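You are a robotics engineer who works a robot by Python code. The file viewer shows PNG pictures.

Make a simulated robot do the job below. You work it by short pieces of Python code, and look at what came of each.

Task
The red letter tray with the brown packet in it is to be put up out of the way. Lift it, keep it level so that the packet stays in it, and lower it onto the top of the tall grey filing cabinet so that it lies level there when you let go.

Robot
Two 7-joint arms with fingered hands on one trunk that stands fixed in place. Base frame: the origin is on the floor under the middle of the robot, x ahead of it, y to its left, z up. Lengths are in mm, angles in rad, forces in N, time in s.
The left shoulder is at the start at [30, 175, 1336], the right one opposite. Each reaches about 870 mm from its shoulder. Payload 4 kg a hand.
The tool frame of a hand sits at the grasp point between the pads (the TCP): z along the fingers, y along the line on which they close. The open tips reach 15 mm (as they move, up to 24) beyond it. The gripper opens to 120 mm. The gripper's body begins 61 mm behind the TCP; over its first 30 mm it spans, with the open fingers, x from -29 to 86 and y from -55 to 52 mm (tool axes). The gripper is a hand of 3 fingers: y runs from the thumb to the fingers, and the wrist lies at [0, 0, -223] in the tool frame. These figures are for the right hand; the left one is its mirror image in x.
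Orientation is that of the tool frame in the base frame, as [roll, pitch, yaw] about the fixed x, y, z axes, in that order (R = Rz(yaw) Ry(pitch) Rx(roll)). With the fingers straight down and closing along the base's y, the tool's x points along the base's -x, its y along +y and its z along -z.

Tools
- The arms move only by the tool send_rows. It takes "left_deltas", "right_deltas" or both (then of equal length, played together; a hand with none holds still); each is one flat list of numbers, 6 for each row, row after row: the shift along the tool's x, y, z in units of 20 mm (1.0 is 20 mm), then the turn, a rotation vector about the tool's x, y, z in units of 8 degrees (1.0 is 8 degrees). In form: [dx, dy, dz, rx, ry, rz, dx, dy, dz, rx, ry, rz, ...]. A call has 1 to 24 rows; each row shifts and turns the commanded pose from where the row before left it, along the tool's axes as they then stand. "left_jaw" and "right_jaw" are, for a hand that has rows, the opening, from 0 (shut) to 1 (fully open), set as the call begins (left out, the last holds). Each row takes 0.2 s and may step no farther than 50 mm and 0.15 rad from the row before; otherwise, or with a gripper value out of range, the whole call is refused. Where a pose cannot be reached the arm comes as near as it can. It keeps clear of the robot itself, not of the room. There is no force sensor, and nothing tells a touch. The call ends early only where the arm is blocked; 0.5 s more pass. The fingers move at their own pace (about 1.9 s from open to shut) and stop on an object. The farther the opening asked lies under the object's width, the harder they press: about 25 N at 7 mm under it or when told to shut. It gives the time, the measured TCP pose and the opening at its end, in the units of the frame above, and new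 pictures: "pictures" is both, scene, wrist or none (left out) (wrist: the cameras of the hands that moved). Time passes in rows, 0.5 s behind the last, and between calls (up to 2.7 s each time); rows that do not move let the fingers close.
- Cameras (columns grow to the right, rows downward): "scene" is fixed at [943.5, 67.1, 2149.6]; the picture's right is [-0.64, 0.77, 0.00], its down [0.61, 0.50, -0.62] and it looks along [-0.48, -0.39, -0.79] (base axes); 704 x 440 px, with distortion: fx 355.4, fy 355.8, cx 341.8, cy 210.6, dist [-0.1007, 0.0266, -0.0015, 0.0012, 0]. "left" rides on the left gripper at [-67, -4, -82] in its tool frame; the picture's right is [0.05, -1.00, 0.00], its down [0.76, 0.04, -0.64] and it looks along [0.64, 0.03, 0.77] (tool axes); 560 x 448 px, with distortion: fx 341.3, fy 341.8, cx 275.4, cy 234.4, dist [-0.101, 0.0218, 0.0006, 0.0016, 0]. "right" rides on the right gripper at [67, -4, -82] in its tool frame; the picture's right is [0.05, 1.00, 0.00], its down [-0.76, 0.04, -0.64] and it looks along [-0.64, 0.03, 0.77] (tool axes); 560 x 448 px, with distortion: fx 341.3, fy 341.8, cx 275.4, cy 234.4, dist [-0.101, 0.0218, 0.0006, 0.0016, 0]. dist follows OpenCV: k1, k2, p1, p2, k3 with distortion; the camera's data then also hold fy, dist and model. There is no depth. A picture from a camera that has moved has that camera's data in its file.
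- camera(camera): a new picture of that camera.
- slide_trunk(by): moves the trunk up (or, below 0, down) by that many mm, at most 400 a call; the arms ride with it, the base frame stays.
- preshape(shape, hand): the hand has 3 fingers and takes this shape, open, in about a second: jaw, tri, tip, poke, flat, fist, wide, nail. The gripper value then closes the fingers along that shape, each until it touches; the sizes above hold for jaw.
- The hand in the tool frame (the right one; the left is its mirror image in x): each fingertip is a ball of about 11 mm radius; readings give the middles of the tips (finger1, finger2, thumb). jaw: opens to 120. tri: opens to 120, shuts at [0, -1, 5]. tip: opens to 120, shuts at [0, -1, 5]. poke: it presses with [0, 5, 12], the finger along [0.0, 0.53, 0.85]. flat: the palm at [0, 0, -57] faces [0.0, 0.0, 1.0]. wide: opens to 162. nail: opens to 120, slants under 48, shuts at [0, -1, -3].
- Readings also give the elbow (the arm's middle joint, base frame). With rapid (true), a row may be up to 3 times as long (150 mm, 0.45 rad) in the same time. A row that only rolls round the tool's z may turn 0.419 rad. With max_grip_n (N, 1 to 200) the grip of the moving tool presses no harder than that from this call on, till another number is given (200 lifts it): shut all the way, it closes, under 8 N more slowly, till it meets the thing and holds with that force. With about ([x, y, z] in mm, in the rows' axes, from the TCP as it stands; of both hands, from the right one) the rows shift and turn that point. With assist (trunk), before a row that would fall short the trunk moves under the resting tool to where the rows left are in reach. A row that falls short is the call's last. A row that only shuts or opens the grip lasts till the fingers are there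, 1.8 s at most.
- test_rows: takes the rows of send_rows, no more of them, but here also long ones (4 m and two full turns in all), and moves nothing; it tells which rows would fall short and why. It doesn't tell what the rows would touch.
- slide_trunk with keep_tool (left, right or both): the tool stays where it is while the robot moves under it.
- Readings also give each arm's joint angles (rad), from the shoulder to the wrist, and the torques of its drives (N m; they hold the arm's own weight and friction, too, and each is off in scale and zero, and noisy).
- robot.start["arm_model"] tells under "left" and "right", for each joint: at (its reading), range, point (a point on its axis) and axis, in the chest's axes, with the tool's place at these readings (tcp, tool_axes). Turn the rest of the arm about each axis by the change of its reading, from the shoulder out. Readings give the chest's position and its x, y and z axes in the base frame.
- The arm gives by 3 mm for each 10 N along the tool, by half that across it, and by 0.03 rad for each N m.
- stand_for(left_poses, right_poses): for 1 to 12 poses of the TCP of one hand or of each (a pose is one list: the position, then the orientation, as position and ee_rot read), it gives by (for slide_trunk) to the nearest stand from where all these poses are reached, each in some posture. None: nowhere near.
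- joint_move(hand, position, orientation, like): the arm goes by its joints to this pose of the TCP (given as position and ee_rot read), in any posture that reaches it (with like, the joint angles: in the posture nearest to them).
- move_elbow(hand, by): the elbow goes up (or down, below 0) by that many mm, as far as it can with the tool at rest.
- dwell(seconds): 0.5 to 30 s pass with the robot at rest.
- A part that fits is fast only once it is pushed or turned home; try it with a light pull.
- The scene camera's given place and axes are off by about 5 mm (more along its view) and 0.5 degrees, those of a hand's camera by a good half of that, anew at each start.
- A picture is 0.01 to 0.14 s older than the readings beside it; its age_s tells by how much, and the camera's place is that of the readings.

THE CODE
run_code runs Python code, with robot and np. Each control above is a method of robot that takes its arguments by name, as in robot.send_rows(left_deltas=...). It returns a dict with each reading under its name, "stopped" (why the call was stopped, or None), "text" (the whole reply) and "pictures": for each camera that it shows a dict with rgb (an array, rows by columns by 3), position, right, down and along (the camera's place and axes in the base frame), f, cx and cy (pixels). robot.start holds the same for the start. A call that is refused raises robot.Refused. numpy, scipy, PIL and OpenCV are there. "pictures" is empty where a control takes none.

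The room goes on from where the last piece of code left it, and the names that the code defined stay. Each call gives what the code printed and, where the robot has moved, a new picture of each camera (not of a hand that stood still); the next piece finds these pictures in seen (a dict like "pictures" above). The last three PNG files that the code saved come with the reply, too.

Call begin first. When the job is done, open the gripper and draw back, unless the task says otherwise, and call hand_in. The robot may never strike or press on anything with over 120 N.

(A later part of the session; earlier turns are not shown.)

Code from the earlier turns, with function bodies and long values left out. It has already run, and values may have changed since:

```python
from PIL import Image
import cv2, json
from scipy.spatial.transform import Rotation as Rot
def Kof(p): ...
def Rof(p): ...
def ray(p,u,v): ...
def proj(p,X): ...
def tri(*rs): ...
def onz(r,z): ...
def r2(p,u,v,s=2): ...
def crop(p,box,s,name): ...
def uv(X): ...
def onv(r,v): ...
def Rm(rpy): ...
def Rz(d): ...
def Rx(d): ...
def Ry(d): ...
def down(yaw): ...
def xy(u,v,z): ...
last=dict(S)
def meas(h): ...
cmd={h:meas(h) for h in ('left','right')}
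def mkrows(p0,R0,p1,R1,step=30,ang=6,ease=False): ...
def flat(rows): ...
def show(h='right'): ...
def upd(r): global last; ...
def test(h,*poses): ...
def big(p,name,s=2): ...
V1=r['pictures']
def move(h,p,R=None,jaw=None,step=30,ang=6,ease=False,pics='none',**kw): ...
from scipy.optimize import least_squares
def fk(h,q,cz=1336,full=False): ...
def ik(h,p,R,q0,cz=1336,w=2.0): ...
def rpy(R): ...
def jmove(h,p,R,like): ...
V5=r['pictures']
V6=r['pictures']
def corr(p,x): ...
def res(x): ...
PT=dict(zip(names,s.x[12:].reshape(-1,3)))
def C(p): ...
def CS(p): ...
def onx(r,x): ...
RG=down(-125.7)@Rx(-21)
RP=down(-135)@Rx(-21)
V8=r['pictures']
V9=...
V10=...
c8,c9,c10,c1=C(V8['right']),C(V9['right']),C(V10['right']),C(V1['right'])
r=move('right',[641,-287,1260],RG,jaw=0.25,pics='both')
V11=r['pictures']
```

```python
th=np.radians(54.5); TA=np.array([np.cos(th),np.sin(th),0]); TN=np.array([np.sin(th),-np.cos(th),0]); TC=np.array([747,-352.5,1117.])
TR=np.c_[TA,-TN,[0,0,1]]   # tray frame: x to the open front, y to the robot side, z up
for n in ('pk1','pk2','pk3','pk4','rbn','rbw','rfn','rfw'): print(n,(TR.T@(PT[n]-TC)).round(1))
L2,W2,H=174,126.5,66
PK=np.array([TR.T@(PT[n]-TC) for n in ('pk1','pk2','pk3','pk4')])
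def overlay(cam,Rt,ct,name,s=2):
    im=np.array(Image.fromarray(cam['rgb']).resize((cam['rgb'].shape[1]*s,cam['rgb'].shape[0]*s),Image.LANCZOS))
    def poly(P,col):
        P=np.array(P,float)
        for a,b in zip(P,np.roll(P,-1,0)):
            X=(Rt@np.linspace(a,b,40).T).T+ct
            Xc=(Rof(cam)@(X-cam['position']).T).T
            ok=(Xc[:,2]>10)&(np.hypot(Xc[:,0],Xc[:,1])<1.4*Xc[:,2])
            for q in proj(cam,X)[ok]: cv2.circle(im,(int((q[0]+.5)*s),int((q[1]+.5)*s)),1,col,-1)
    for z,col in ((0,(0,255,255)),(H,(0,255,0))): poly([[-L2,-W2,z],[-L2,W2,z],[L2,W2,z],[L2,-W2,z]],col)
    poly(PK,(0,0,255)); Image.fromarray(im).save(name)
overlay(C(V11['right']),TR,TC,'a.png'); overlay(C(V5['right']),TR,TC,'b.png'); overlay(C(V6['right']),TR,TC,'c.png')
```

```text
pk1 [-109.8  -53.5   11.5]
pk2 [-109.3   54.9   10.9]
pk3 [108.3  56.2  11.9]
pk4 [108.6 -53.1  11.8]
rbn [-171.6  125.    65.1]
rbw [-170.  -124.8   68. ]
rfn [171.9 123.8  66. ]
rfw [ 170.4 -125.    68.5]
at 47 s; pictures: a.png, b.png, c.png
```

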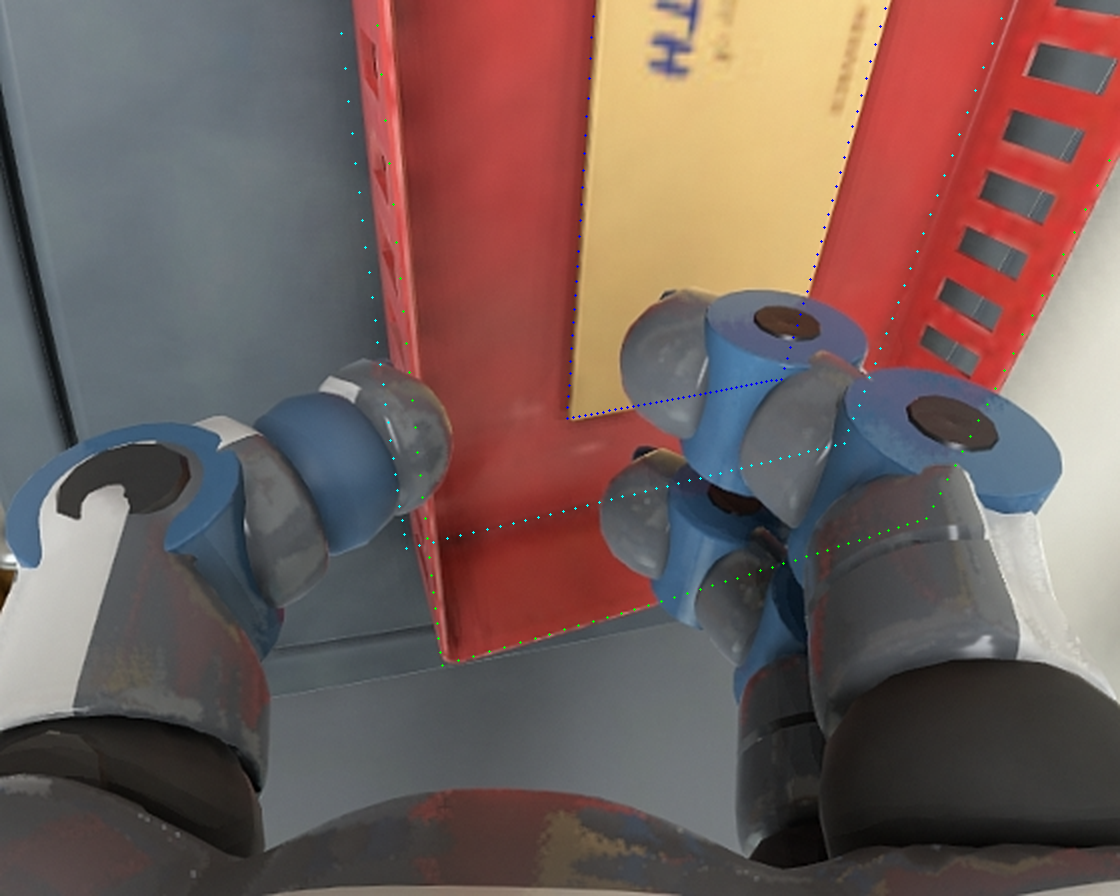

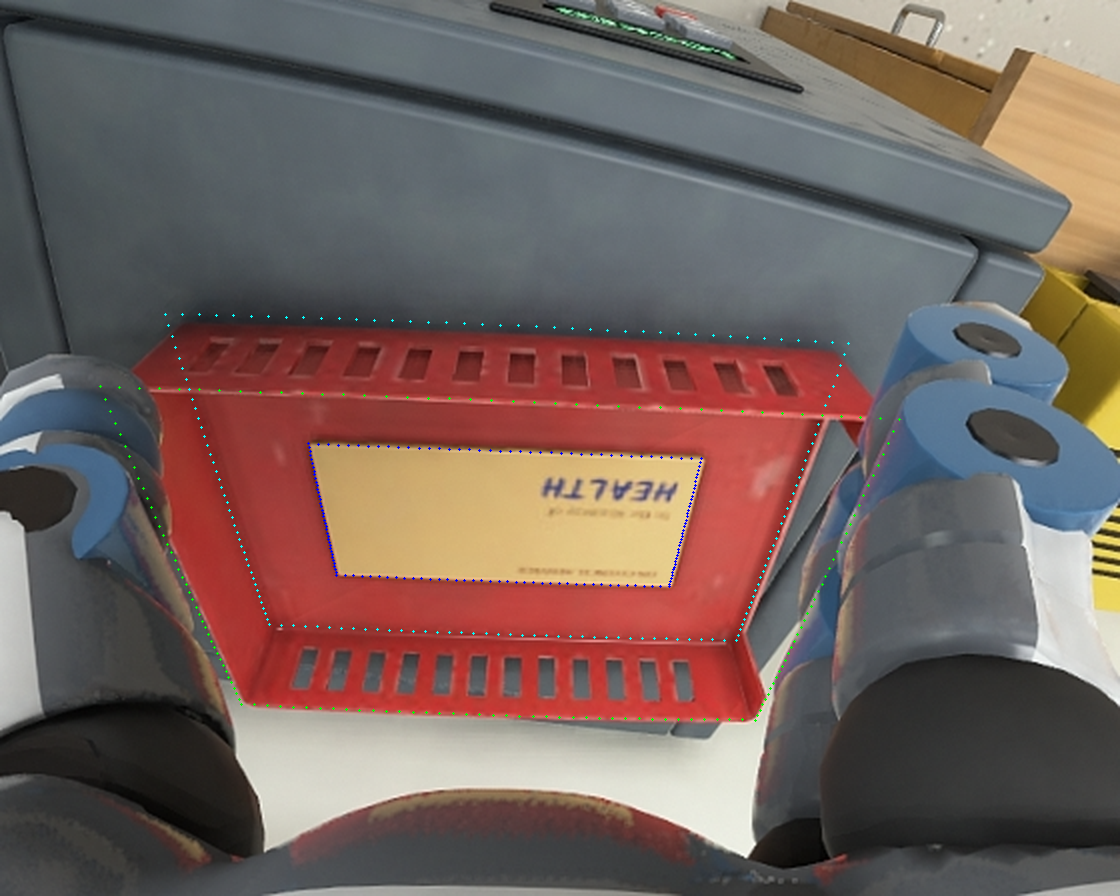

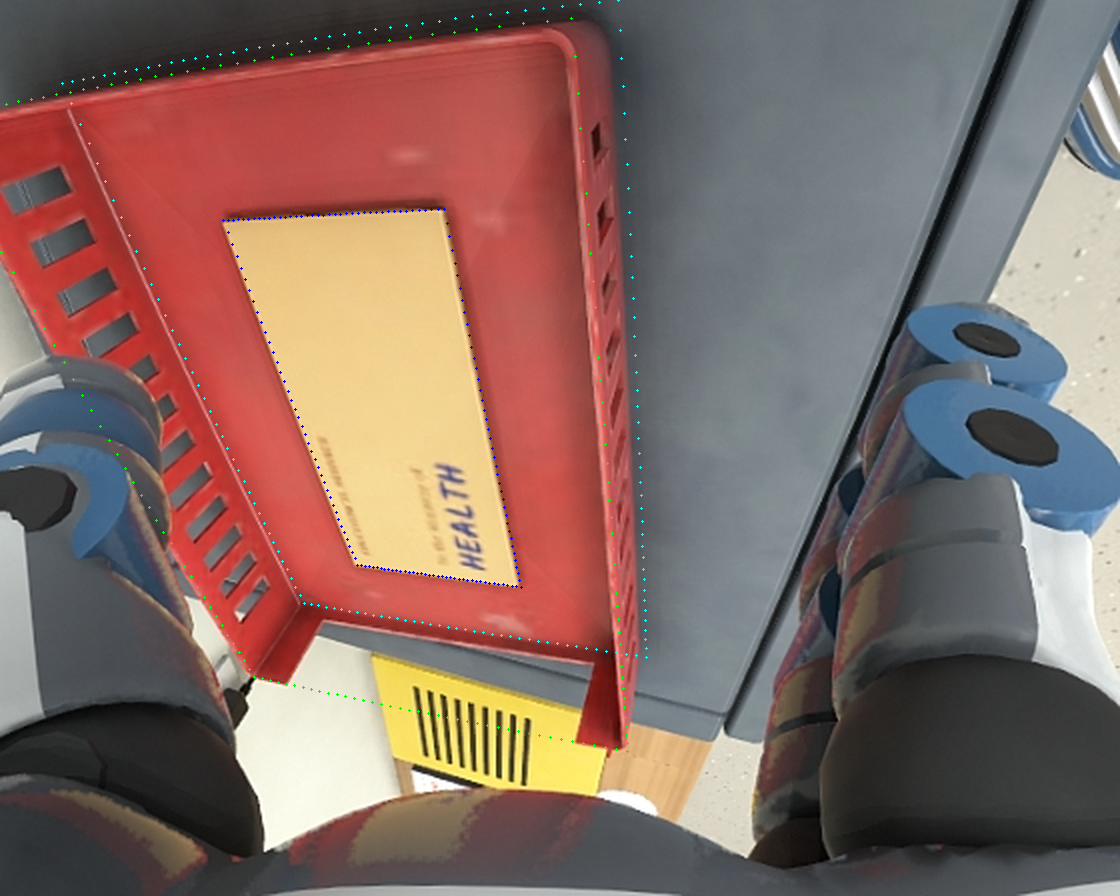

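```python
RG=down(-125.5)@Rx(-21)
G=TC+TR@[-7,125,24.5]; print(G)
r=move('right',G+[0,0,70],RG,jaw=0.25,step=15); show()
r=move('right',G+[0,0,20],RG,step=10,pics='both'); show(); overlay(C(r['pictures']['right']),TR,TC,'a.png')
```

```text
[ 641.17063952 -285.61093916 1141.5       ]
err [-0.4 -0.6  0.4] [0.3 0.  0.2]
t 48.8 right [640.8, -286.2, 1211.9] [2.778, -0.004, 0.955] open 30.4 stop None
  q [-0.286, 0.859, -0.618, 1.281, -0.091, 0.731, 0.557] tq [-6.64, -16.64, -0.54, -6.04, -0.14, -0.41, -0.03] elbow [297.4, -186.9, 1540.3] chest z 1336.1
  tips [[14.6, 26.1, 5.0], [-15.2, 26.3, 5.2], [0.0, -26.9, 2.4]]
err [0.4 0.9 0.7] [0.3 0.  0.2]
t 50.3 right [641.6, -284.7, 1162.2] [2.778, -0.004, 0.955] open 30.4 stop None
  q [-0.271, 0.939, -0.639, 1.316, -0.03, 0.623, 0.536] tq [-6.75, -17.23, -1.1, -5.73, -0.1, -0.36, -0.03] elbow [312.2, -181.9, 1518.1] chest z 1336.8
  tips [[14.6, 26.1, 5.0], [-15.2, 26.3, 5.2], [0.0, -26.9, 2.4]]
at 50 s; pictures: scene, right, a.png
```

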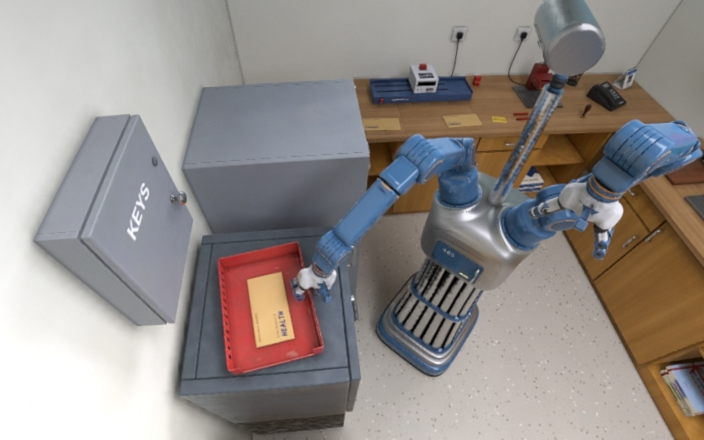

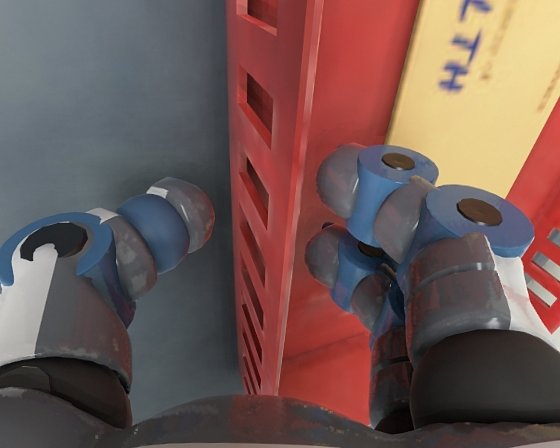

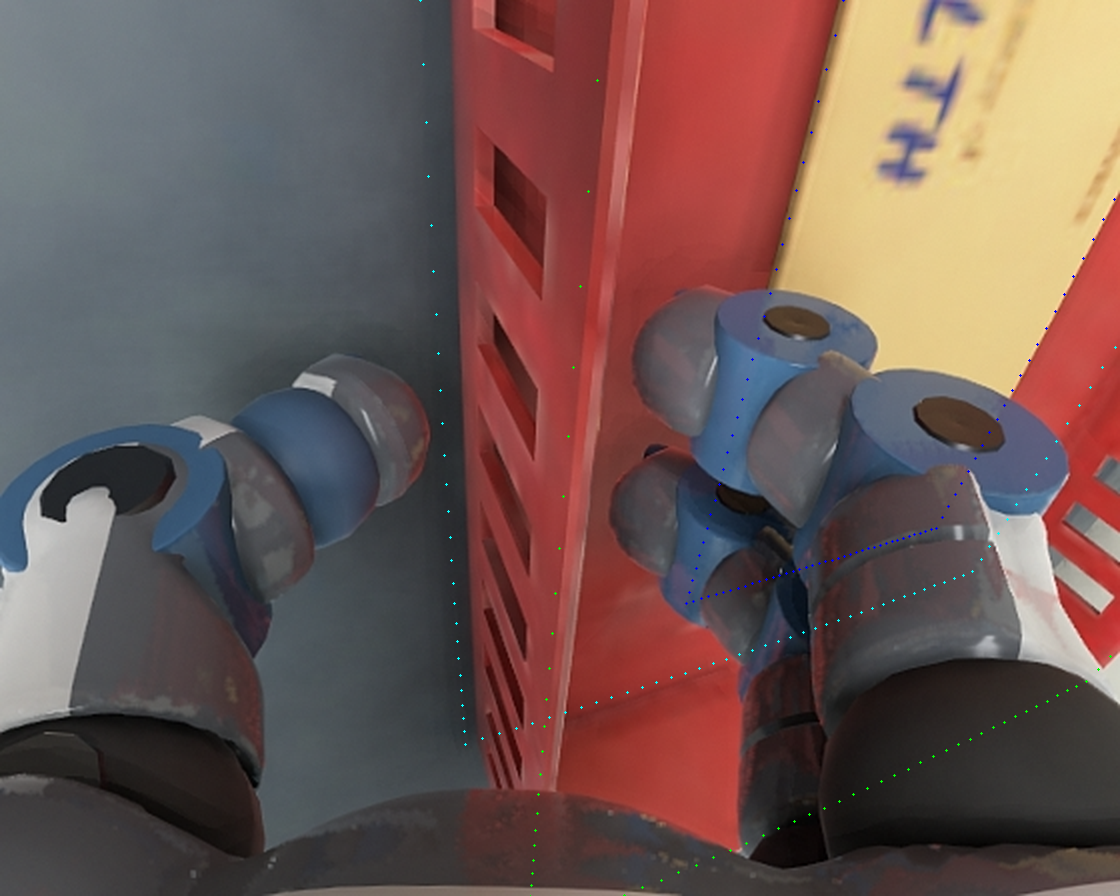

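```python
G=TC+TR@[-7,124,24.]
r=move('right',G+[0,0,12],RG,jaw=0.19,step=4); show()
r=move('right',G,RG,step=4,pics='both'); show(); overlay(C(r['pictures']['right']),TR,TC,'a.png'); Vpre=r['pictures']; tq0=np.array(last['right_joint torques'])
r=move('right',G,RG,jaw=0,pics='both'); show()
r=move('right',G,RG,pics='both'); show(); overlay(C(r['pictures']['right']),TR,TC,'b.png'); Vg=r['pictures']; overlay(CS(Vg['scene']),TR,TC,'c.png')
```

```text
err [-1.1  0.4 -1.5] [0.3 0.  0.2]
t 51.3 right [640.9, -285.8, 1151.5] [2.778, -0.004, 0.955] open 25.5 stop None
  q [-0.258, 0.953, -0.634, 1.316, -0.028, 0.606, 0.534] tq [-6.66, -16.9, -0.92, -5.97, -0.11, -0.42, -0.04] elbow [314.3, -184.5, 1513.3] chest z 1336.8
  tips [[15.2, 20.2, 3.0], [-14.7, 19.4, 2.2], [0.3, -18.8, 0.4]]
err [-0.5  1.   0.7] [ 0.3 -0.   0.2]
t 52.4 right [641.5, -285.2, 1141.7] [2.778, -0.005, 0.955] open 22.6 stop None
  q [-0.25, 0.97, -0.628, 1.314, -0.024, 0.588, 0.536] tq [-4.92, -15.06, -1.17, -4.25, -0.19, -0.25, -0.07] elbow [318.2, -184.7, 1508.0] chest z 1336.9
  tips [[15.1, 21.1, 5.4], [-14.8, 21.6, 4.6], [-0.9, -21.2, 1.4]]
err [ 0.9  1.6 -0.7] [0.4 0.1 0.2]
t 54.5 right [642.9, -284.6, 1140.3] [2.78, -0.004, 0.955] open 2.9 stop None
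  q [-0.25, 0.972, -0.628, 1.318, -0.024, 0.585, 0.538] tq [-7.43, -18.25, -1.33, -6.4, -0.13, -0.41, 0.02] elbow [317.3, -184.4, 1508.4] chest z 1337.2
  tips [[15.4, 8.1, 5.3], [-14.5, 8.2, 6.2], [-0.1, -11.0, 2.0]]
err [ 0.9  1.6 -0.8] [0.4 0.1 0.2]
t 54.8 right [642.9, -284.6, 1140.2] [2.78, -0.004, 0.955] open 2.9 stop None
  q [-0.25, 0.972, -0.628, 1.318, -0.024, 0.585, 0.538] tq [-7.11, -17.84, -1.14, -6.31, -0.12, -0.48, -0.03] elbow [317.3, -184.4, 1508.4] chest z 1337.2
  tips [[15.4, 8.1, 5.3], [-14.5, 8.2, 6.2], [-0.1, -11.0, 2.0]]
at 55 s; pictures: scene, right, a.png, b.png, c.png
```

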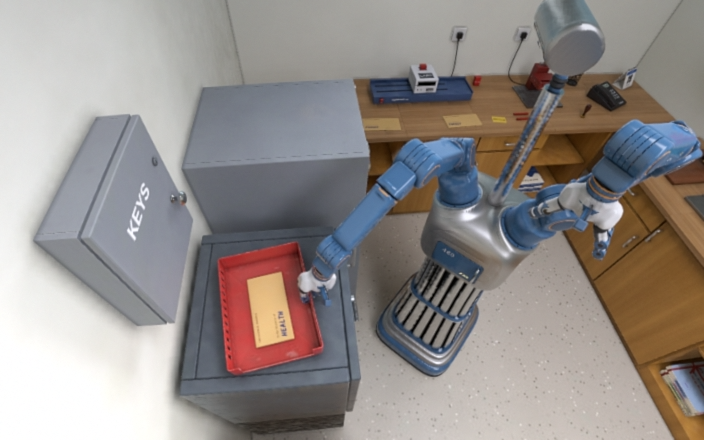

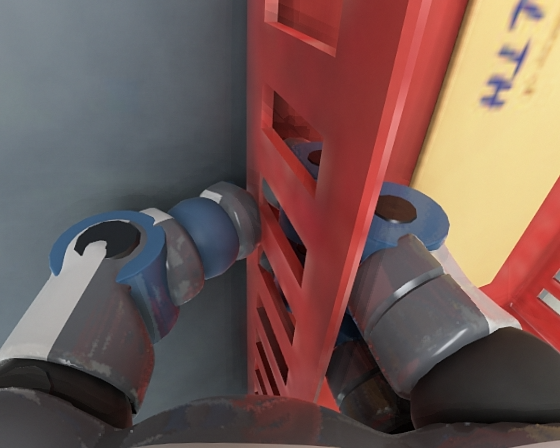

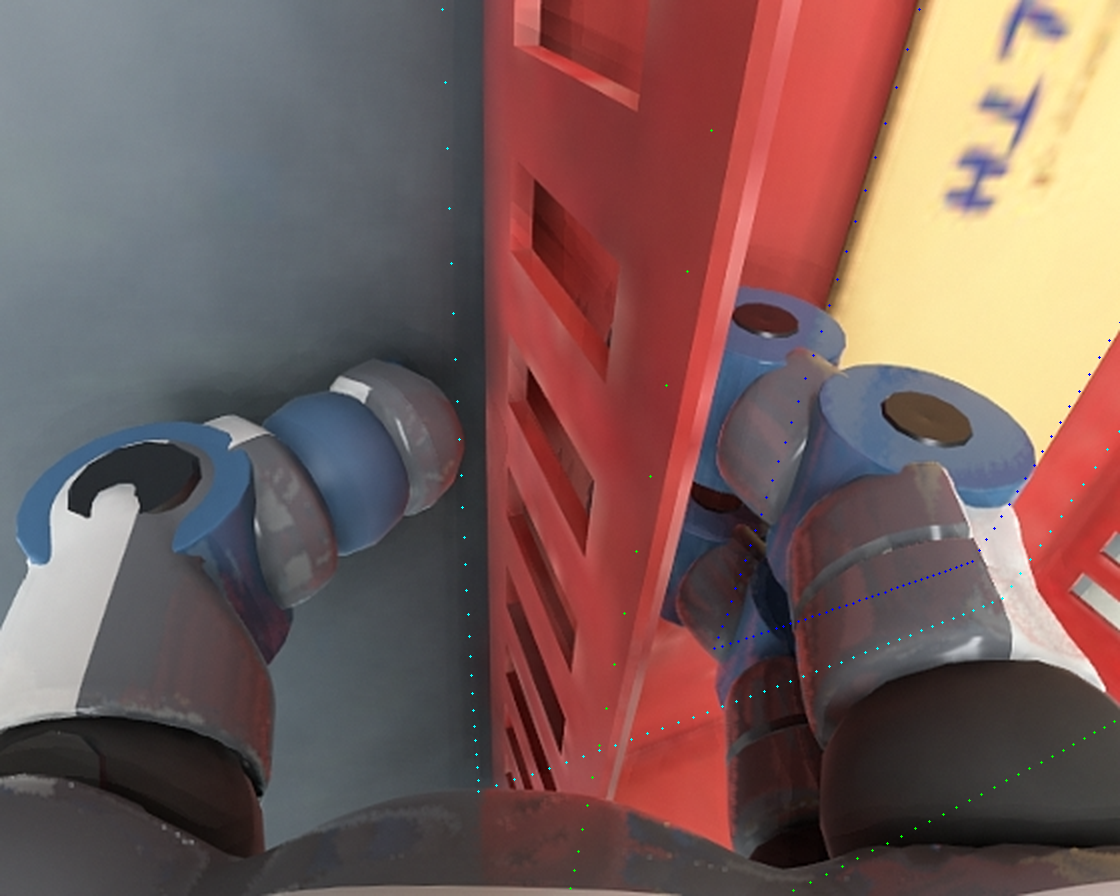

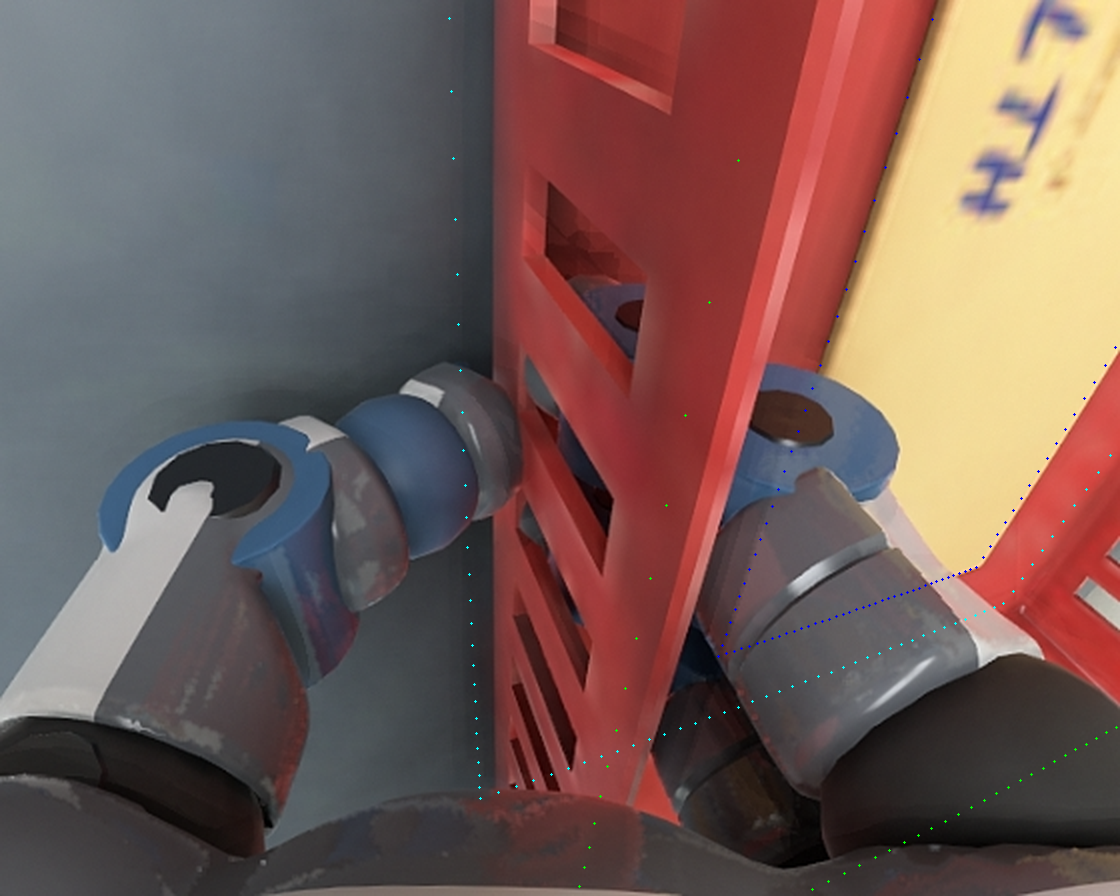

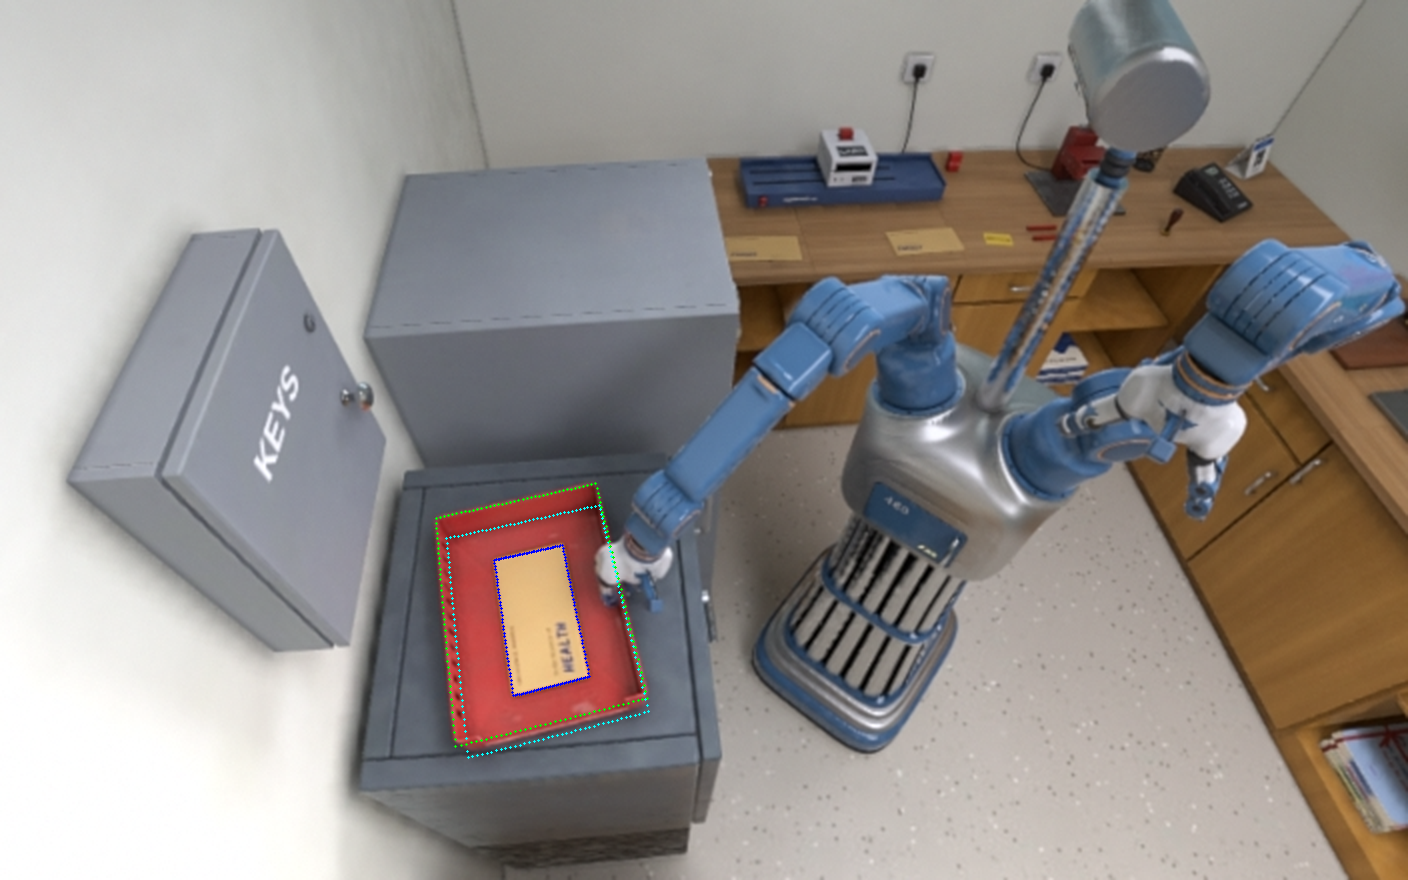

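```python
pg,Rg=meas('right')
r=move('right',G+[0,0,12],RG,step=2,pics='both'); show(); Vl=r['pictures']
def blend(a,b,name,s=2,box=None):
    A=cv2.cvtColor(a['rgb'],cv2.COLOR_RGB2GRAY);B=cv2.cvtColor(b['rgb'],cv2.COLOR_RGB2GRAY)
    im=Image.fromarray(np.dstack([A,B,B]))
    if box: im=im.crop(box)
    im.resize((im.width*s,im.height*s),Image.BICUBIC).save(name)
big(Vl['right'],'a.png'); blend(Vg['right'],Vl['right'],'b.png'); blend(Vg['scene'],Vl['scene'],'c.png',5,(170,215,380,410))
```

```text
err [-1.5  1.9  0.7] [-0.  -0.   0.2]
t 56.9 right [640.5, -284.3, 1153.7] [2.775, 0.0, 0.955] open 2.6 stop None
  q [-0.265, 0.953, -0.637, 1.319, -0.031, 0.606, 0.539] tq [-7.11, -18.07, -1.25, -6.35, -0.23, -0.72, -0.05] elbow [311.7, -182.4, 1515.6] chest z 1337.2
  tips [[15.4, 8.1, 5.3], [-14.5, 8.2, 6.2], [0.0, -10.6, 0.5]]
at 57 s; pictures: scene, right, a.png, b.png, c.png
```

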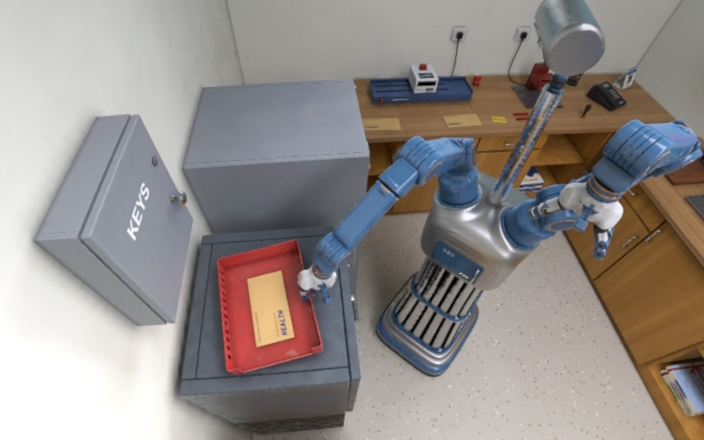

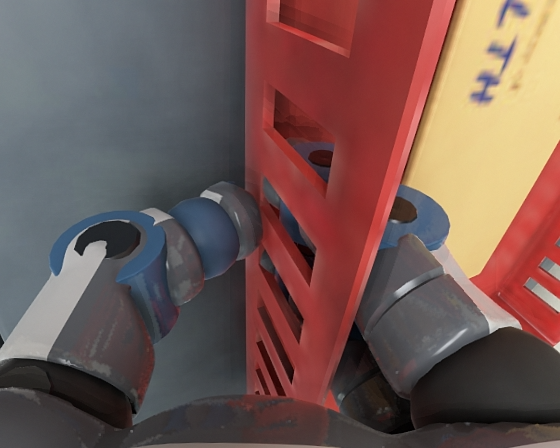

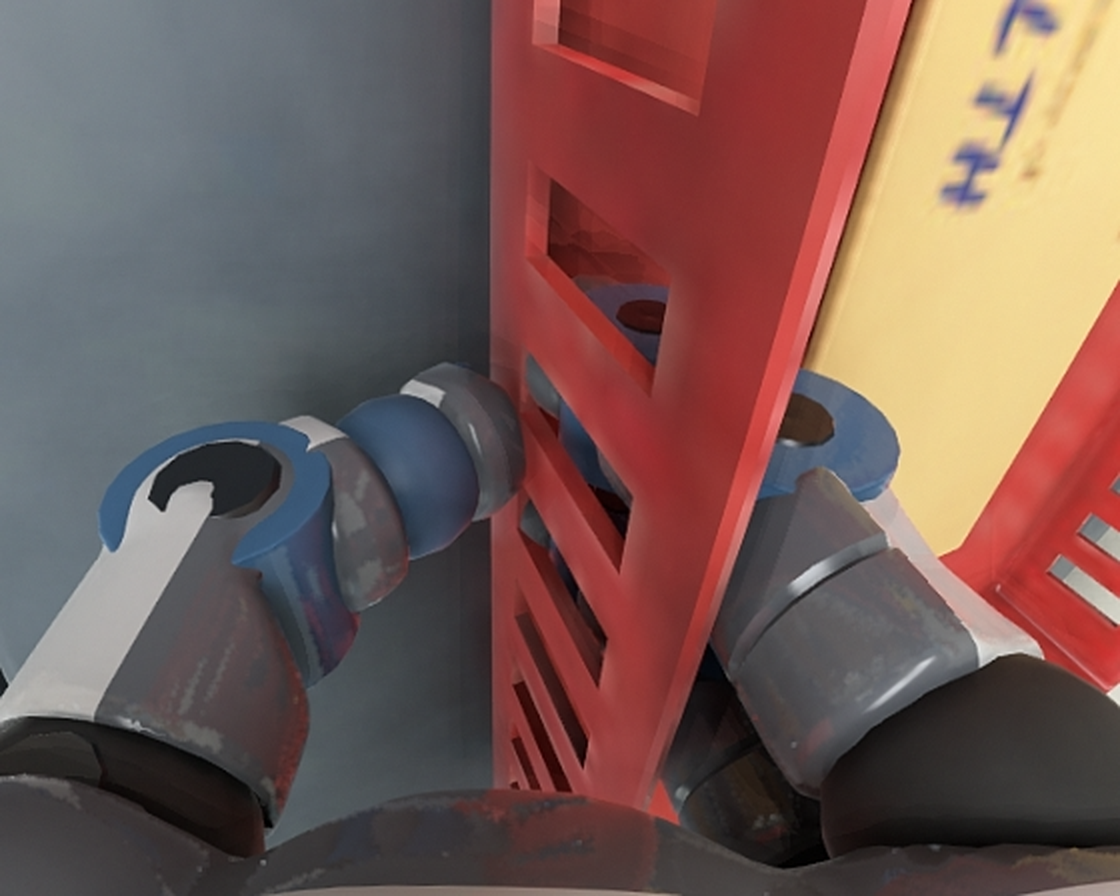

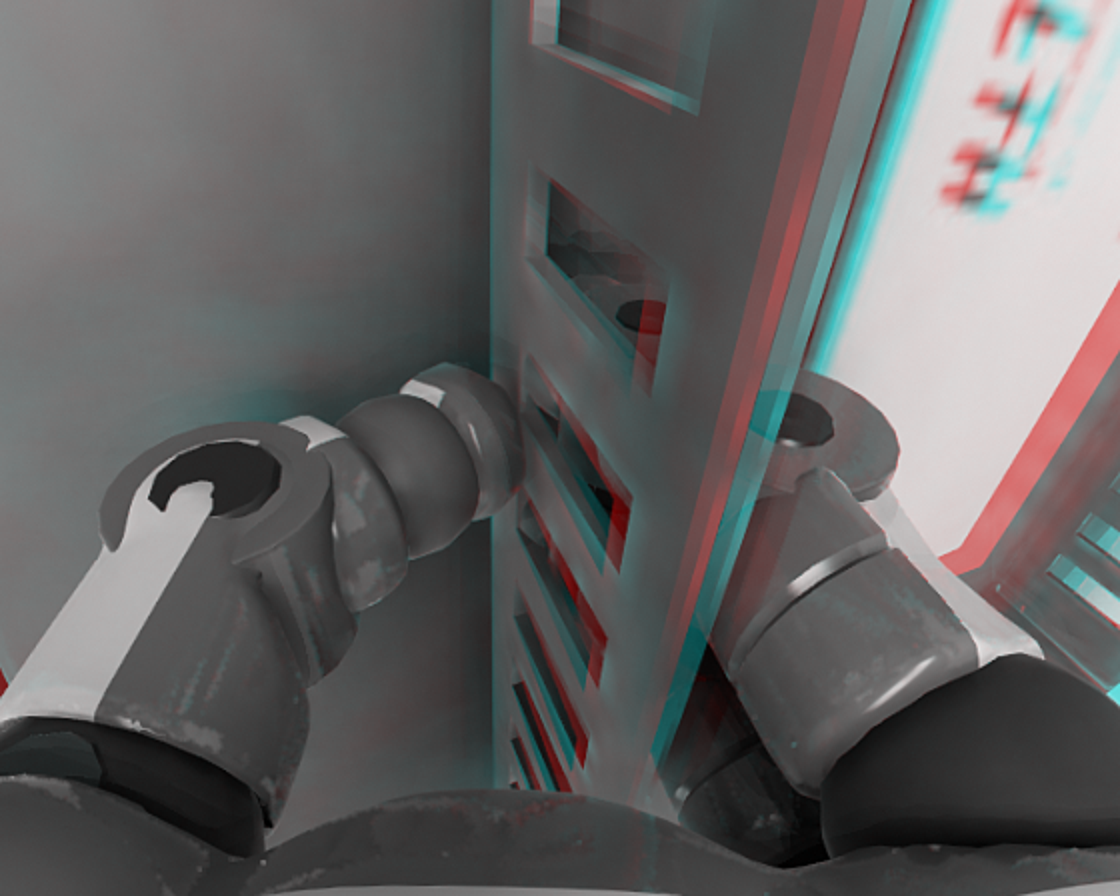

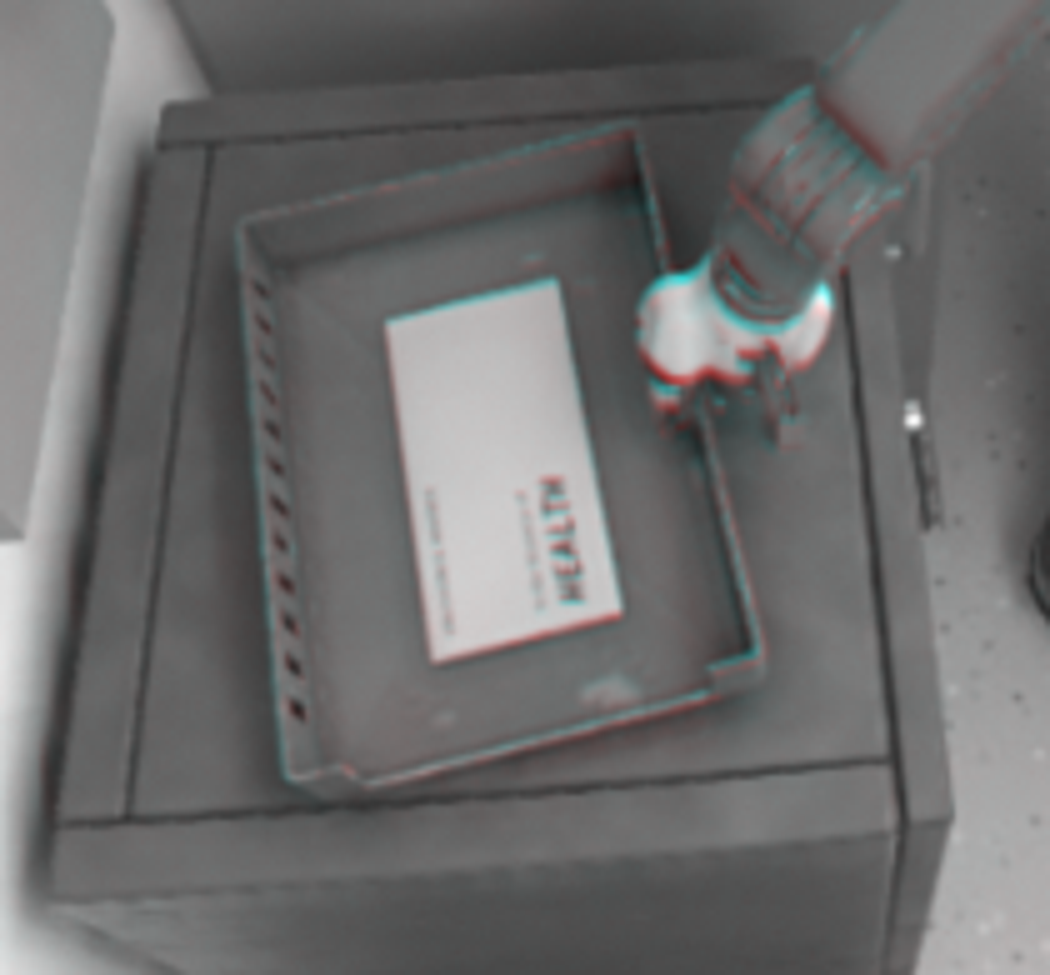

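```python
cg=C(Vg['right'])
def onplane_t(cam,px,ax,val,Rt=TR,ct=TC):
    o,d=r2(cam,*px); o=Rt.T@(o-ct); d=Rt.T@d; return o+d*(val-o[ax])/d[ax]
FE=[((985,185),2,11.5),((1020,100),2,11.5),((1050,25),2,11.5),((1053,180),2,11.5),((976,567),2,11.5),((1080,597),1,-122),((1021,610),1,-122),((670,110),1,124),((532,42),1,124),((529,256),1,124),((631,392),1,124),((548,178),1,121)]
FX=np.array([onplane_t(cg,*f) for f in FE]); print(FX.round(0))
def gray(p): 
    g=p['rgb'].astype(np.float32); g=g[...,1]*.7+g[...,0]*.3
    g=np.log(g+10); g=g-cv2.GaussianBlur(g,(0,0),8); return np.clip(128+g*250,0,255).astype(np.uint8)
g0=gray(Vg['right']); U0=((np.array([f[0] for f in FE])+.5)/2-.5).astype(np.float32)
GT=TR.T@(pg-TC)
state={'Rrel':Rg.T@TR,'crel':Rg.T@(TC-pg)}
def traypose(pic,name=None,guess=0):
    cam=C(pic); pm,Rmm=meas('right')
    R0=Rmm@state['Rrel']; c0=pm+Rmm@state['crel']
    def pose(x):
        R=R0@Rot.from_rotvec(x[:3]).as_matrix(); return R,c0+R0@GT-R@GT+R0@x[3:]
    best=None
    for gs in (0,2,4,6,-2,-4):
        Rq,cq=pose(np.array([np.radians(gs),0,0,0,0,0]))
        Ui=proj(cam,(Rq@FX.T).T+cq).astype(np.float32)
        U,st,er=cv2.calcOpticalFlowPyrLK(g0,gray(pic),U0.reshape(-1,1,2),Ui.reshape(-1,1,2).copy(),winSize=(17,17),maxLevel=0,flags=cv2.OPTFLOW_USE_INITIAL_FLOW)
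        U=U[:,0];ok=st[:,0]>0
        def f(x):
            R,c=pose(x); return np.r_[(proj(cam,(R@FX.T).T+c)-U)[ok].ravel(),x[3:]/2]
        s=least_squares(f,np.array([np.radians(gs),0,0,0,0,0]),loss='cauchy',f_scale=1.0,x_scale=[.01]*3+[1]*3)
        sc_=s.cost+3*(~ok).sum()
        if best is None or sc_<best[0]: best=(sc_,s,ok)
    _,s,ok=best; R,c=pose(s.x)
    state.update(Rrel=Rmm.T@R,crel=Rmm.T@(c-pm),R=R,c=c)
    rel=np.degrees(Rot.from_matrix((Rg.T@TR).T@state['Rrel']).as_rotvec())
    cor=np.array([[-L2,W2,3],[L2,W2,3],[-L2,-W2,3],[L2,-W2,3]])
    print('tray far side down %.1f deg, front down %.1f deg; in-hand turn'%(np.degrees(np.arcsin(R[2,1])),-np.degrees(np.arcsin(R[2,0]))),rel.round(1),'slip',(R.T@(pm-c)-GT).round(1),'res',np.hypot(*s.fun[:-3].reshape(-1,2).T).round(1))
    print('  bottom corner z (near back, near front, far back, far front)',((R@cor.T).T+c)[:,2].round(1),'centre',uv(c))
    if name: overlay(cam,R,c,name)
    return R,c
traypose(Vl['right'])
r=move('right',G+[0,0,12],down(-125.5)@Rx(-26),ang=1,pics='both'); show()
R_,c_=traypose(r['pictures']['right'],'a.png'); blend(Vg['scene'],r['pictures']['scene'],'c.png',5,(170,215,380,410))
```

```text
[[  26.   29.   12.]
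 [  41.   29.   12.]
 [  53.   29.   12.]
 [  27.    9.   12.]
 [-110.  -54.   12.]
 [-140. -122.   24.]
 [-166. -122.    9.]
 [  49.  124.   54.]
 [  49.  124.   25.]
 [  27.  124.   26.]
 [  25.  124.   54.]
 [  35.  121.   23.]]
tray far side down 2.7 deg, front down -0.4 deg; in-hand turn [ 3.  -0.6 -0.1] slip [0.  2.3 1.1] res [2.000e-01 2.000e-01 3.000e-01 3.000e-01 1.000e-01 4.000e-01 4.000e-01
 3.400e+00 1.000e-01 4.000e-01 1.511e+02 1.300e+00]
  bottom corner z (near back, near front, far back, far front) [1131.3 1133.6 1119.2 1121.5] centre [ 278.  777. 1123.]
err [-1.9  2.3  0.5] [0.5 0.5 0.3]
t 58.2 right [640.1, -283.9, 1153.5] [2.7, -0.002, 0.957] open 2.6 stop None
  q [-0.321, 0.949, -0.689, 1.403, -0.052, 0.487, 0.586] tq [-7.61, -18.49, -2.15, -7.38, -0.41, -1.08, 0.03] elbow [307.2, -171.7, 1520.4] chest z 1337.2
  tips [[15.4, 8.1, 5.3], [-14.5, 8.2, 6.2], [0.4, -11.4, 1.8]]
tray far side down 0.2 deg, front down -0.3 deg; in-hand turn [ 4.8 -0.4 -0. ] slip [-0.5  2.3  0.6] res [0.3 0.1 0.7 0.1 0.8 0.4 0.6 0.1 0.8 1.3 6.3 1.2]
  bottom corner z (near back, near front, far back, far front) [1131.7 1133.7 1130.6 1132.7] centre [ 279.  777. 1129.]
at 58 s; pictures: scene, right, a.png, c.png
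```

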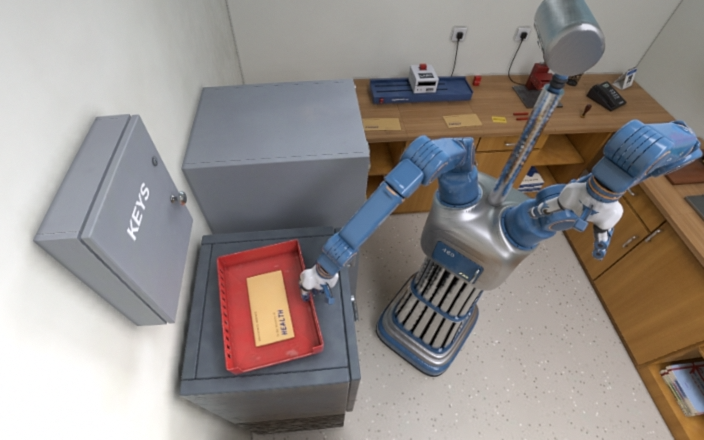

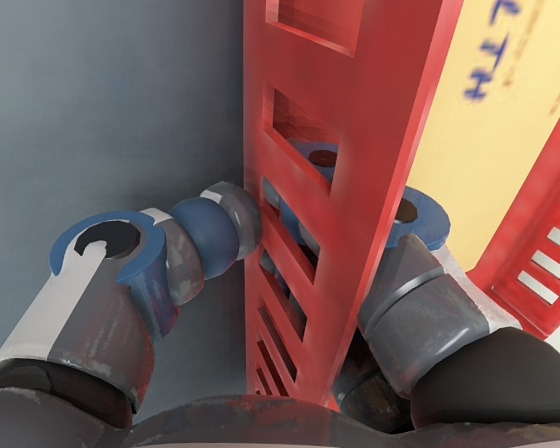

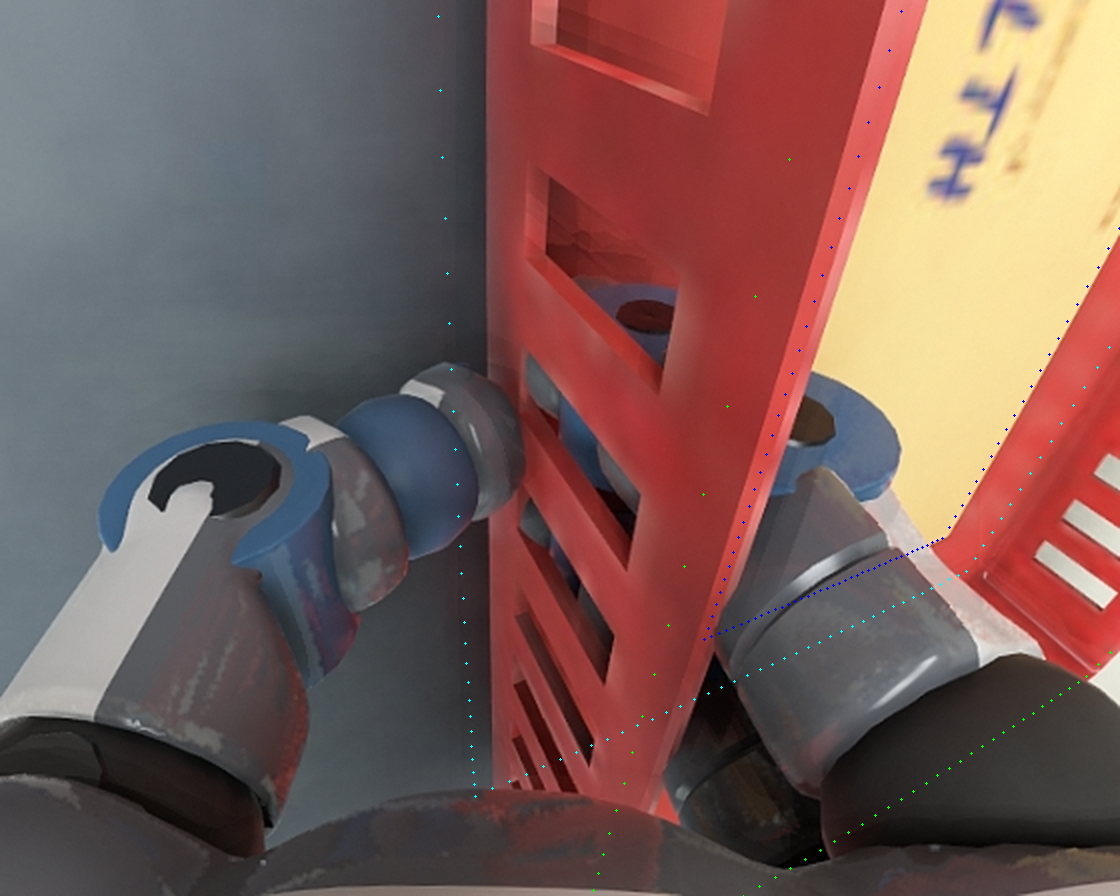

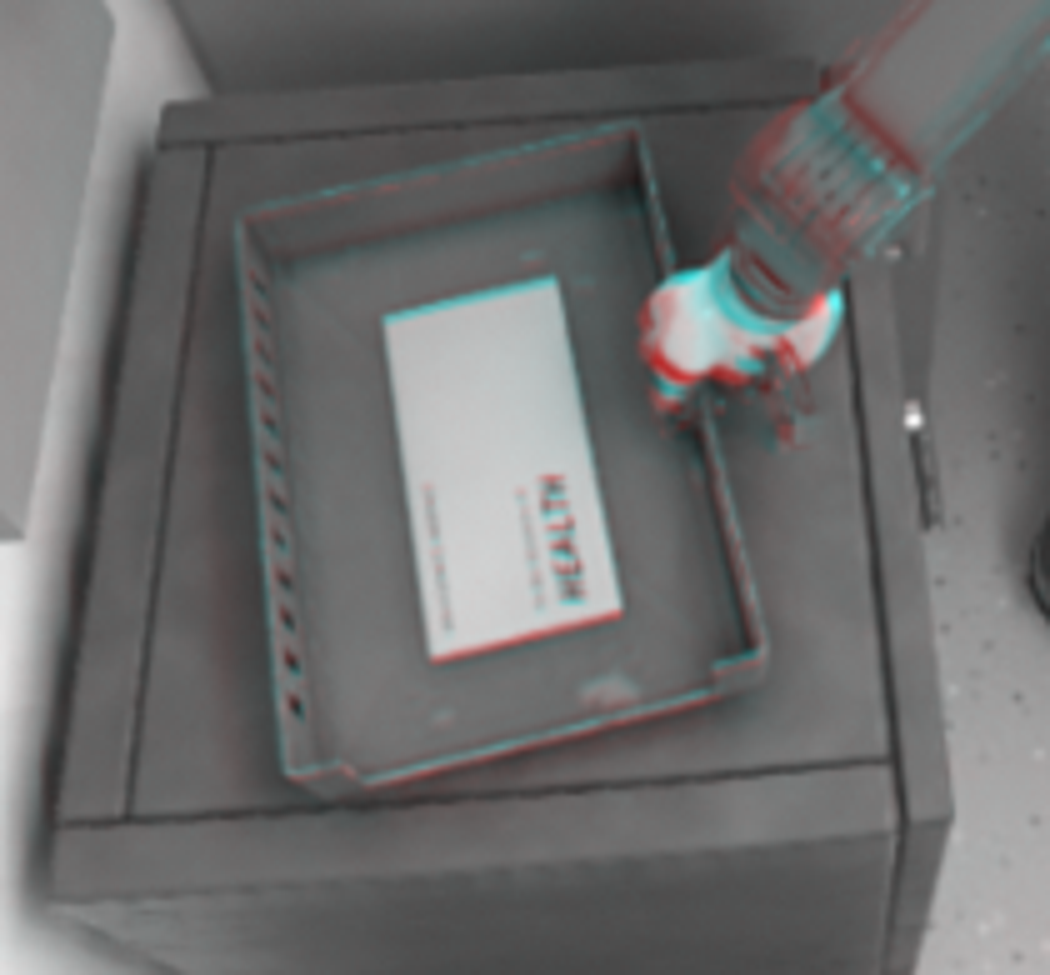

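```python
RH=down(-125.5)@Rx(-26)
upd(robot.dwell(seconds=4)); show()
pic=robot.camera(camera='right')['pictures']['right']; traypose(pic)
r=move('right',G+[0,0,45],RH,step=6,ease=True,pics='both'); show()
R_,c_=traypose(r['pictures']['right'],'a.png'); overlay(CS(r['pictures']['scene']),R_,c_,'b.png')
```

```text
t 62.2 right [640.3, -284.3, 1153.4] [2.7, -0.002, 0.957] open 2.6 stop None
  q [-0.321, 0.949, -0.689, 1.401, -0.052, 0.489, 0.586] tq [-7.51, -18.77, -1.91, -7.46, -0.34, -1.07, -0.04] elbow [307.2, -171.7, 1520.4] chest z 1337.2
  tips [[15.4, 8.1, 5.3], [-14.5, 8.2, 6.2], [0.4, -11.4, 1.8]]
tray far side down 0.4 deg, front down -0.3 deg; in-hand turn [ 4.9 -0.4 -0.1] slip [-0.6  2.2  0.7] res [0.4 0.1 0.8 0.1 1.1 0.3 0.3 0.2 0.7 1.3 6.  1.5]
  bottom corner z (near back, near front, far back, far front) [1131.5 1133.6 1129.9 1132. ] centre [ 278.  777. 1129.]
err [-1.1  0.9 -0.1] [-0.1  0.2  0.3]
t 64.4 right [640.9, -285.3, 1185.9] [2.689, 0.003, 0.957] open 2.6 stop None
  q [-0.361, 0.899, -0.717, 1.4, -0.068, 0.545, 0.586] tq [-7.46, -17.77, -2.01, -7.67, -0.39, -1.1, 0.01] elbow [297.5, -166.8, 1538.8] chest z 1337.2
  tips [[15.4, 8.1, 5.3], [-14.5, 8.2, 6.2], [-0.9, -11.4, 1.2]]
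tray far side down -0.8 deg, front down -0.1 deg; in-hand turn [ 4.4 -0.5 -0.5] slip [-0.8  2.5  3.9] res [ 0.8 15.5  1.8  0.8  0.6  0.3  0.9  2.7  2.2 36.6 13.9 34.7]
  bottom corner z (near back, near front, far back, far front) [1161.4 1162.2 1165.  1165.8] centre [ 278.  779. 1161.]
at 64 s; pictures: scene, right, a.png, b.png
```

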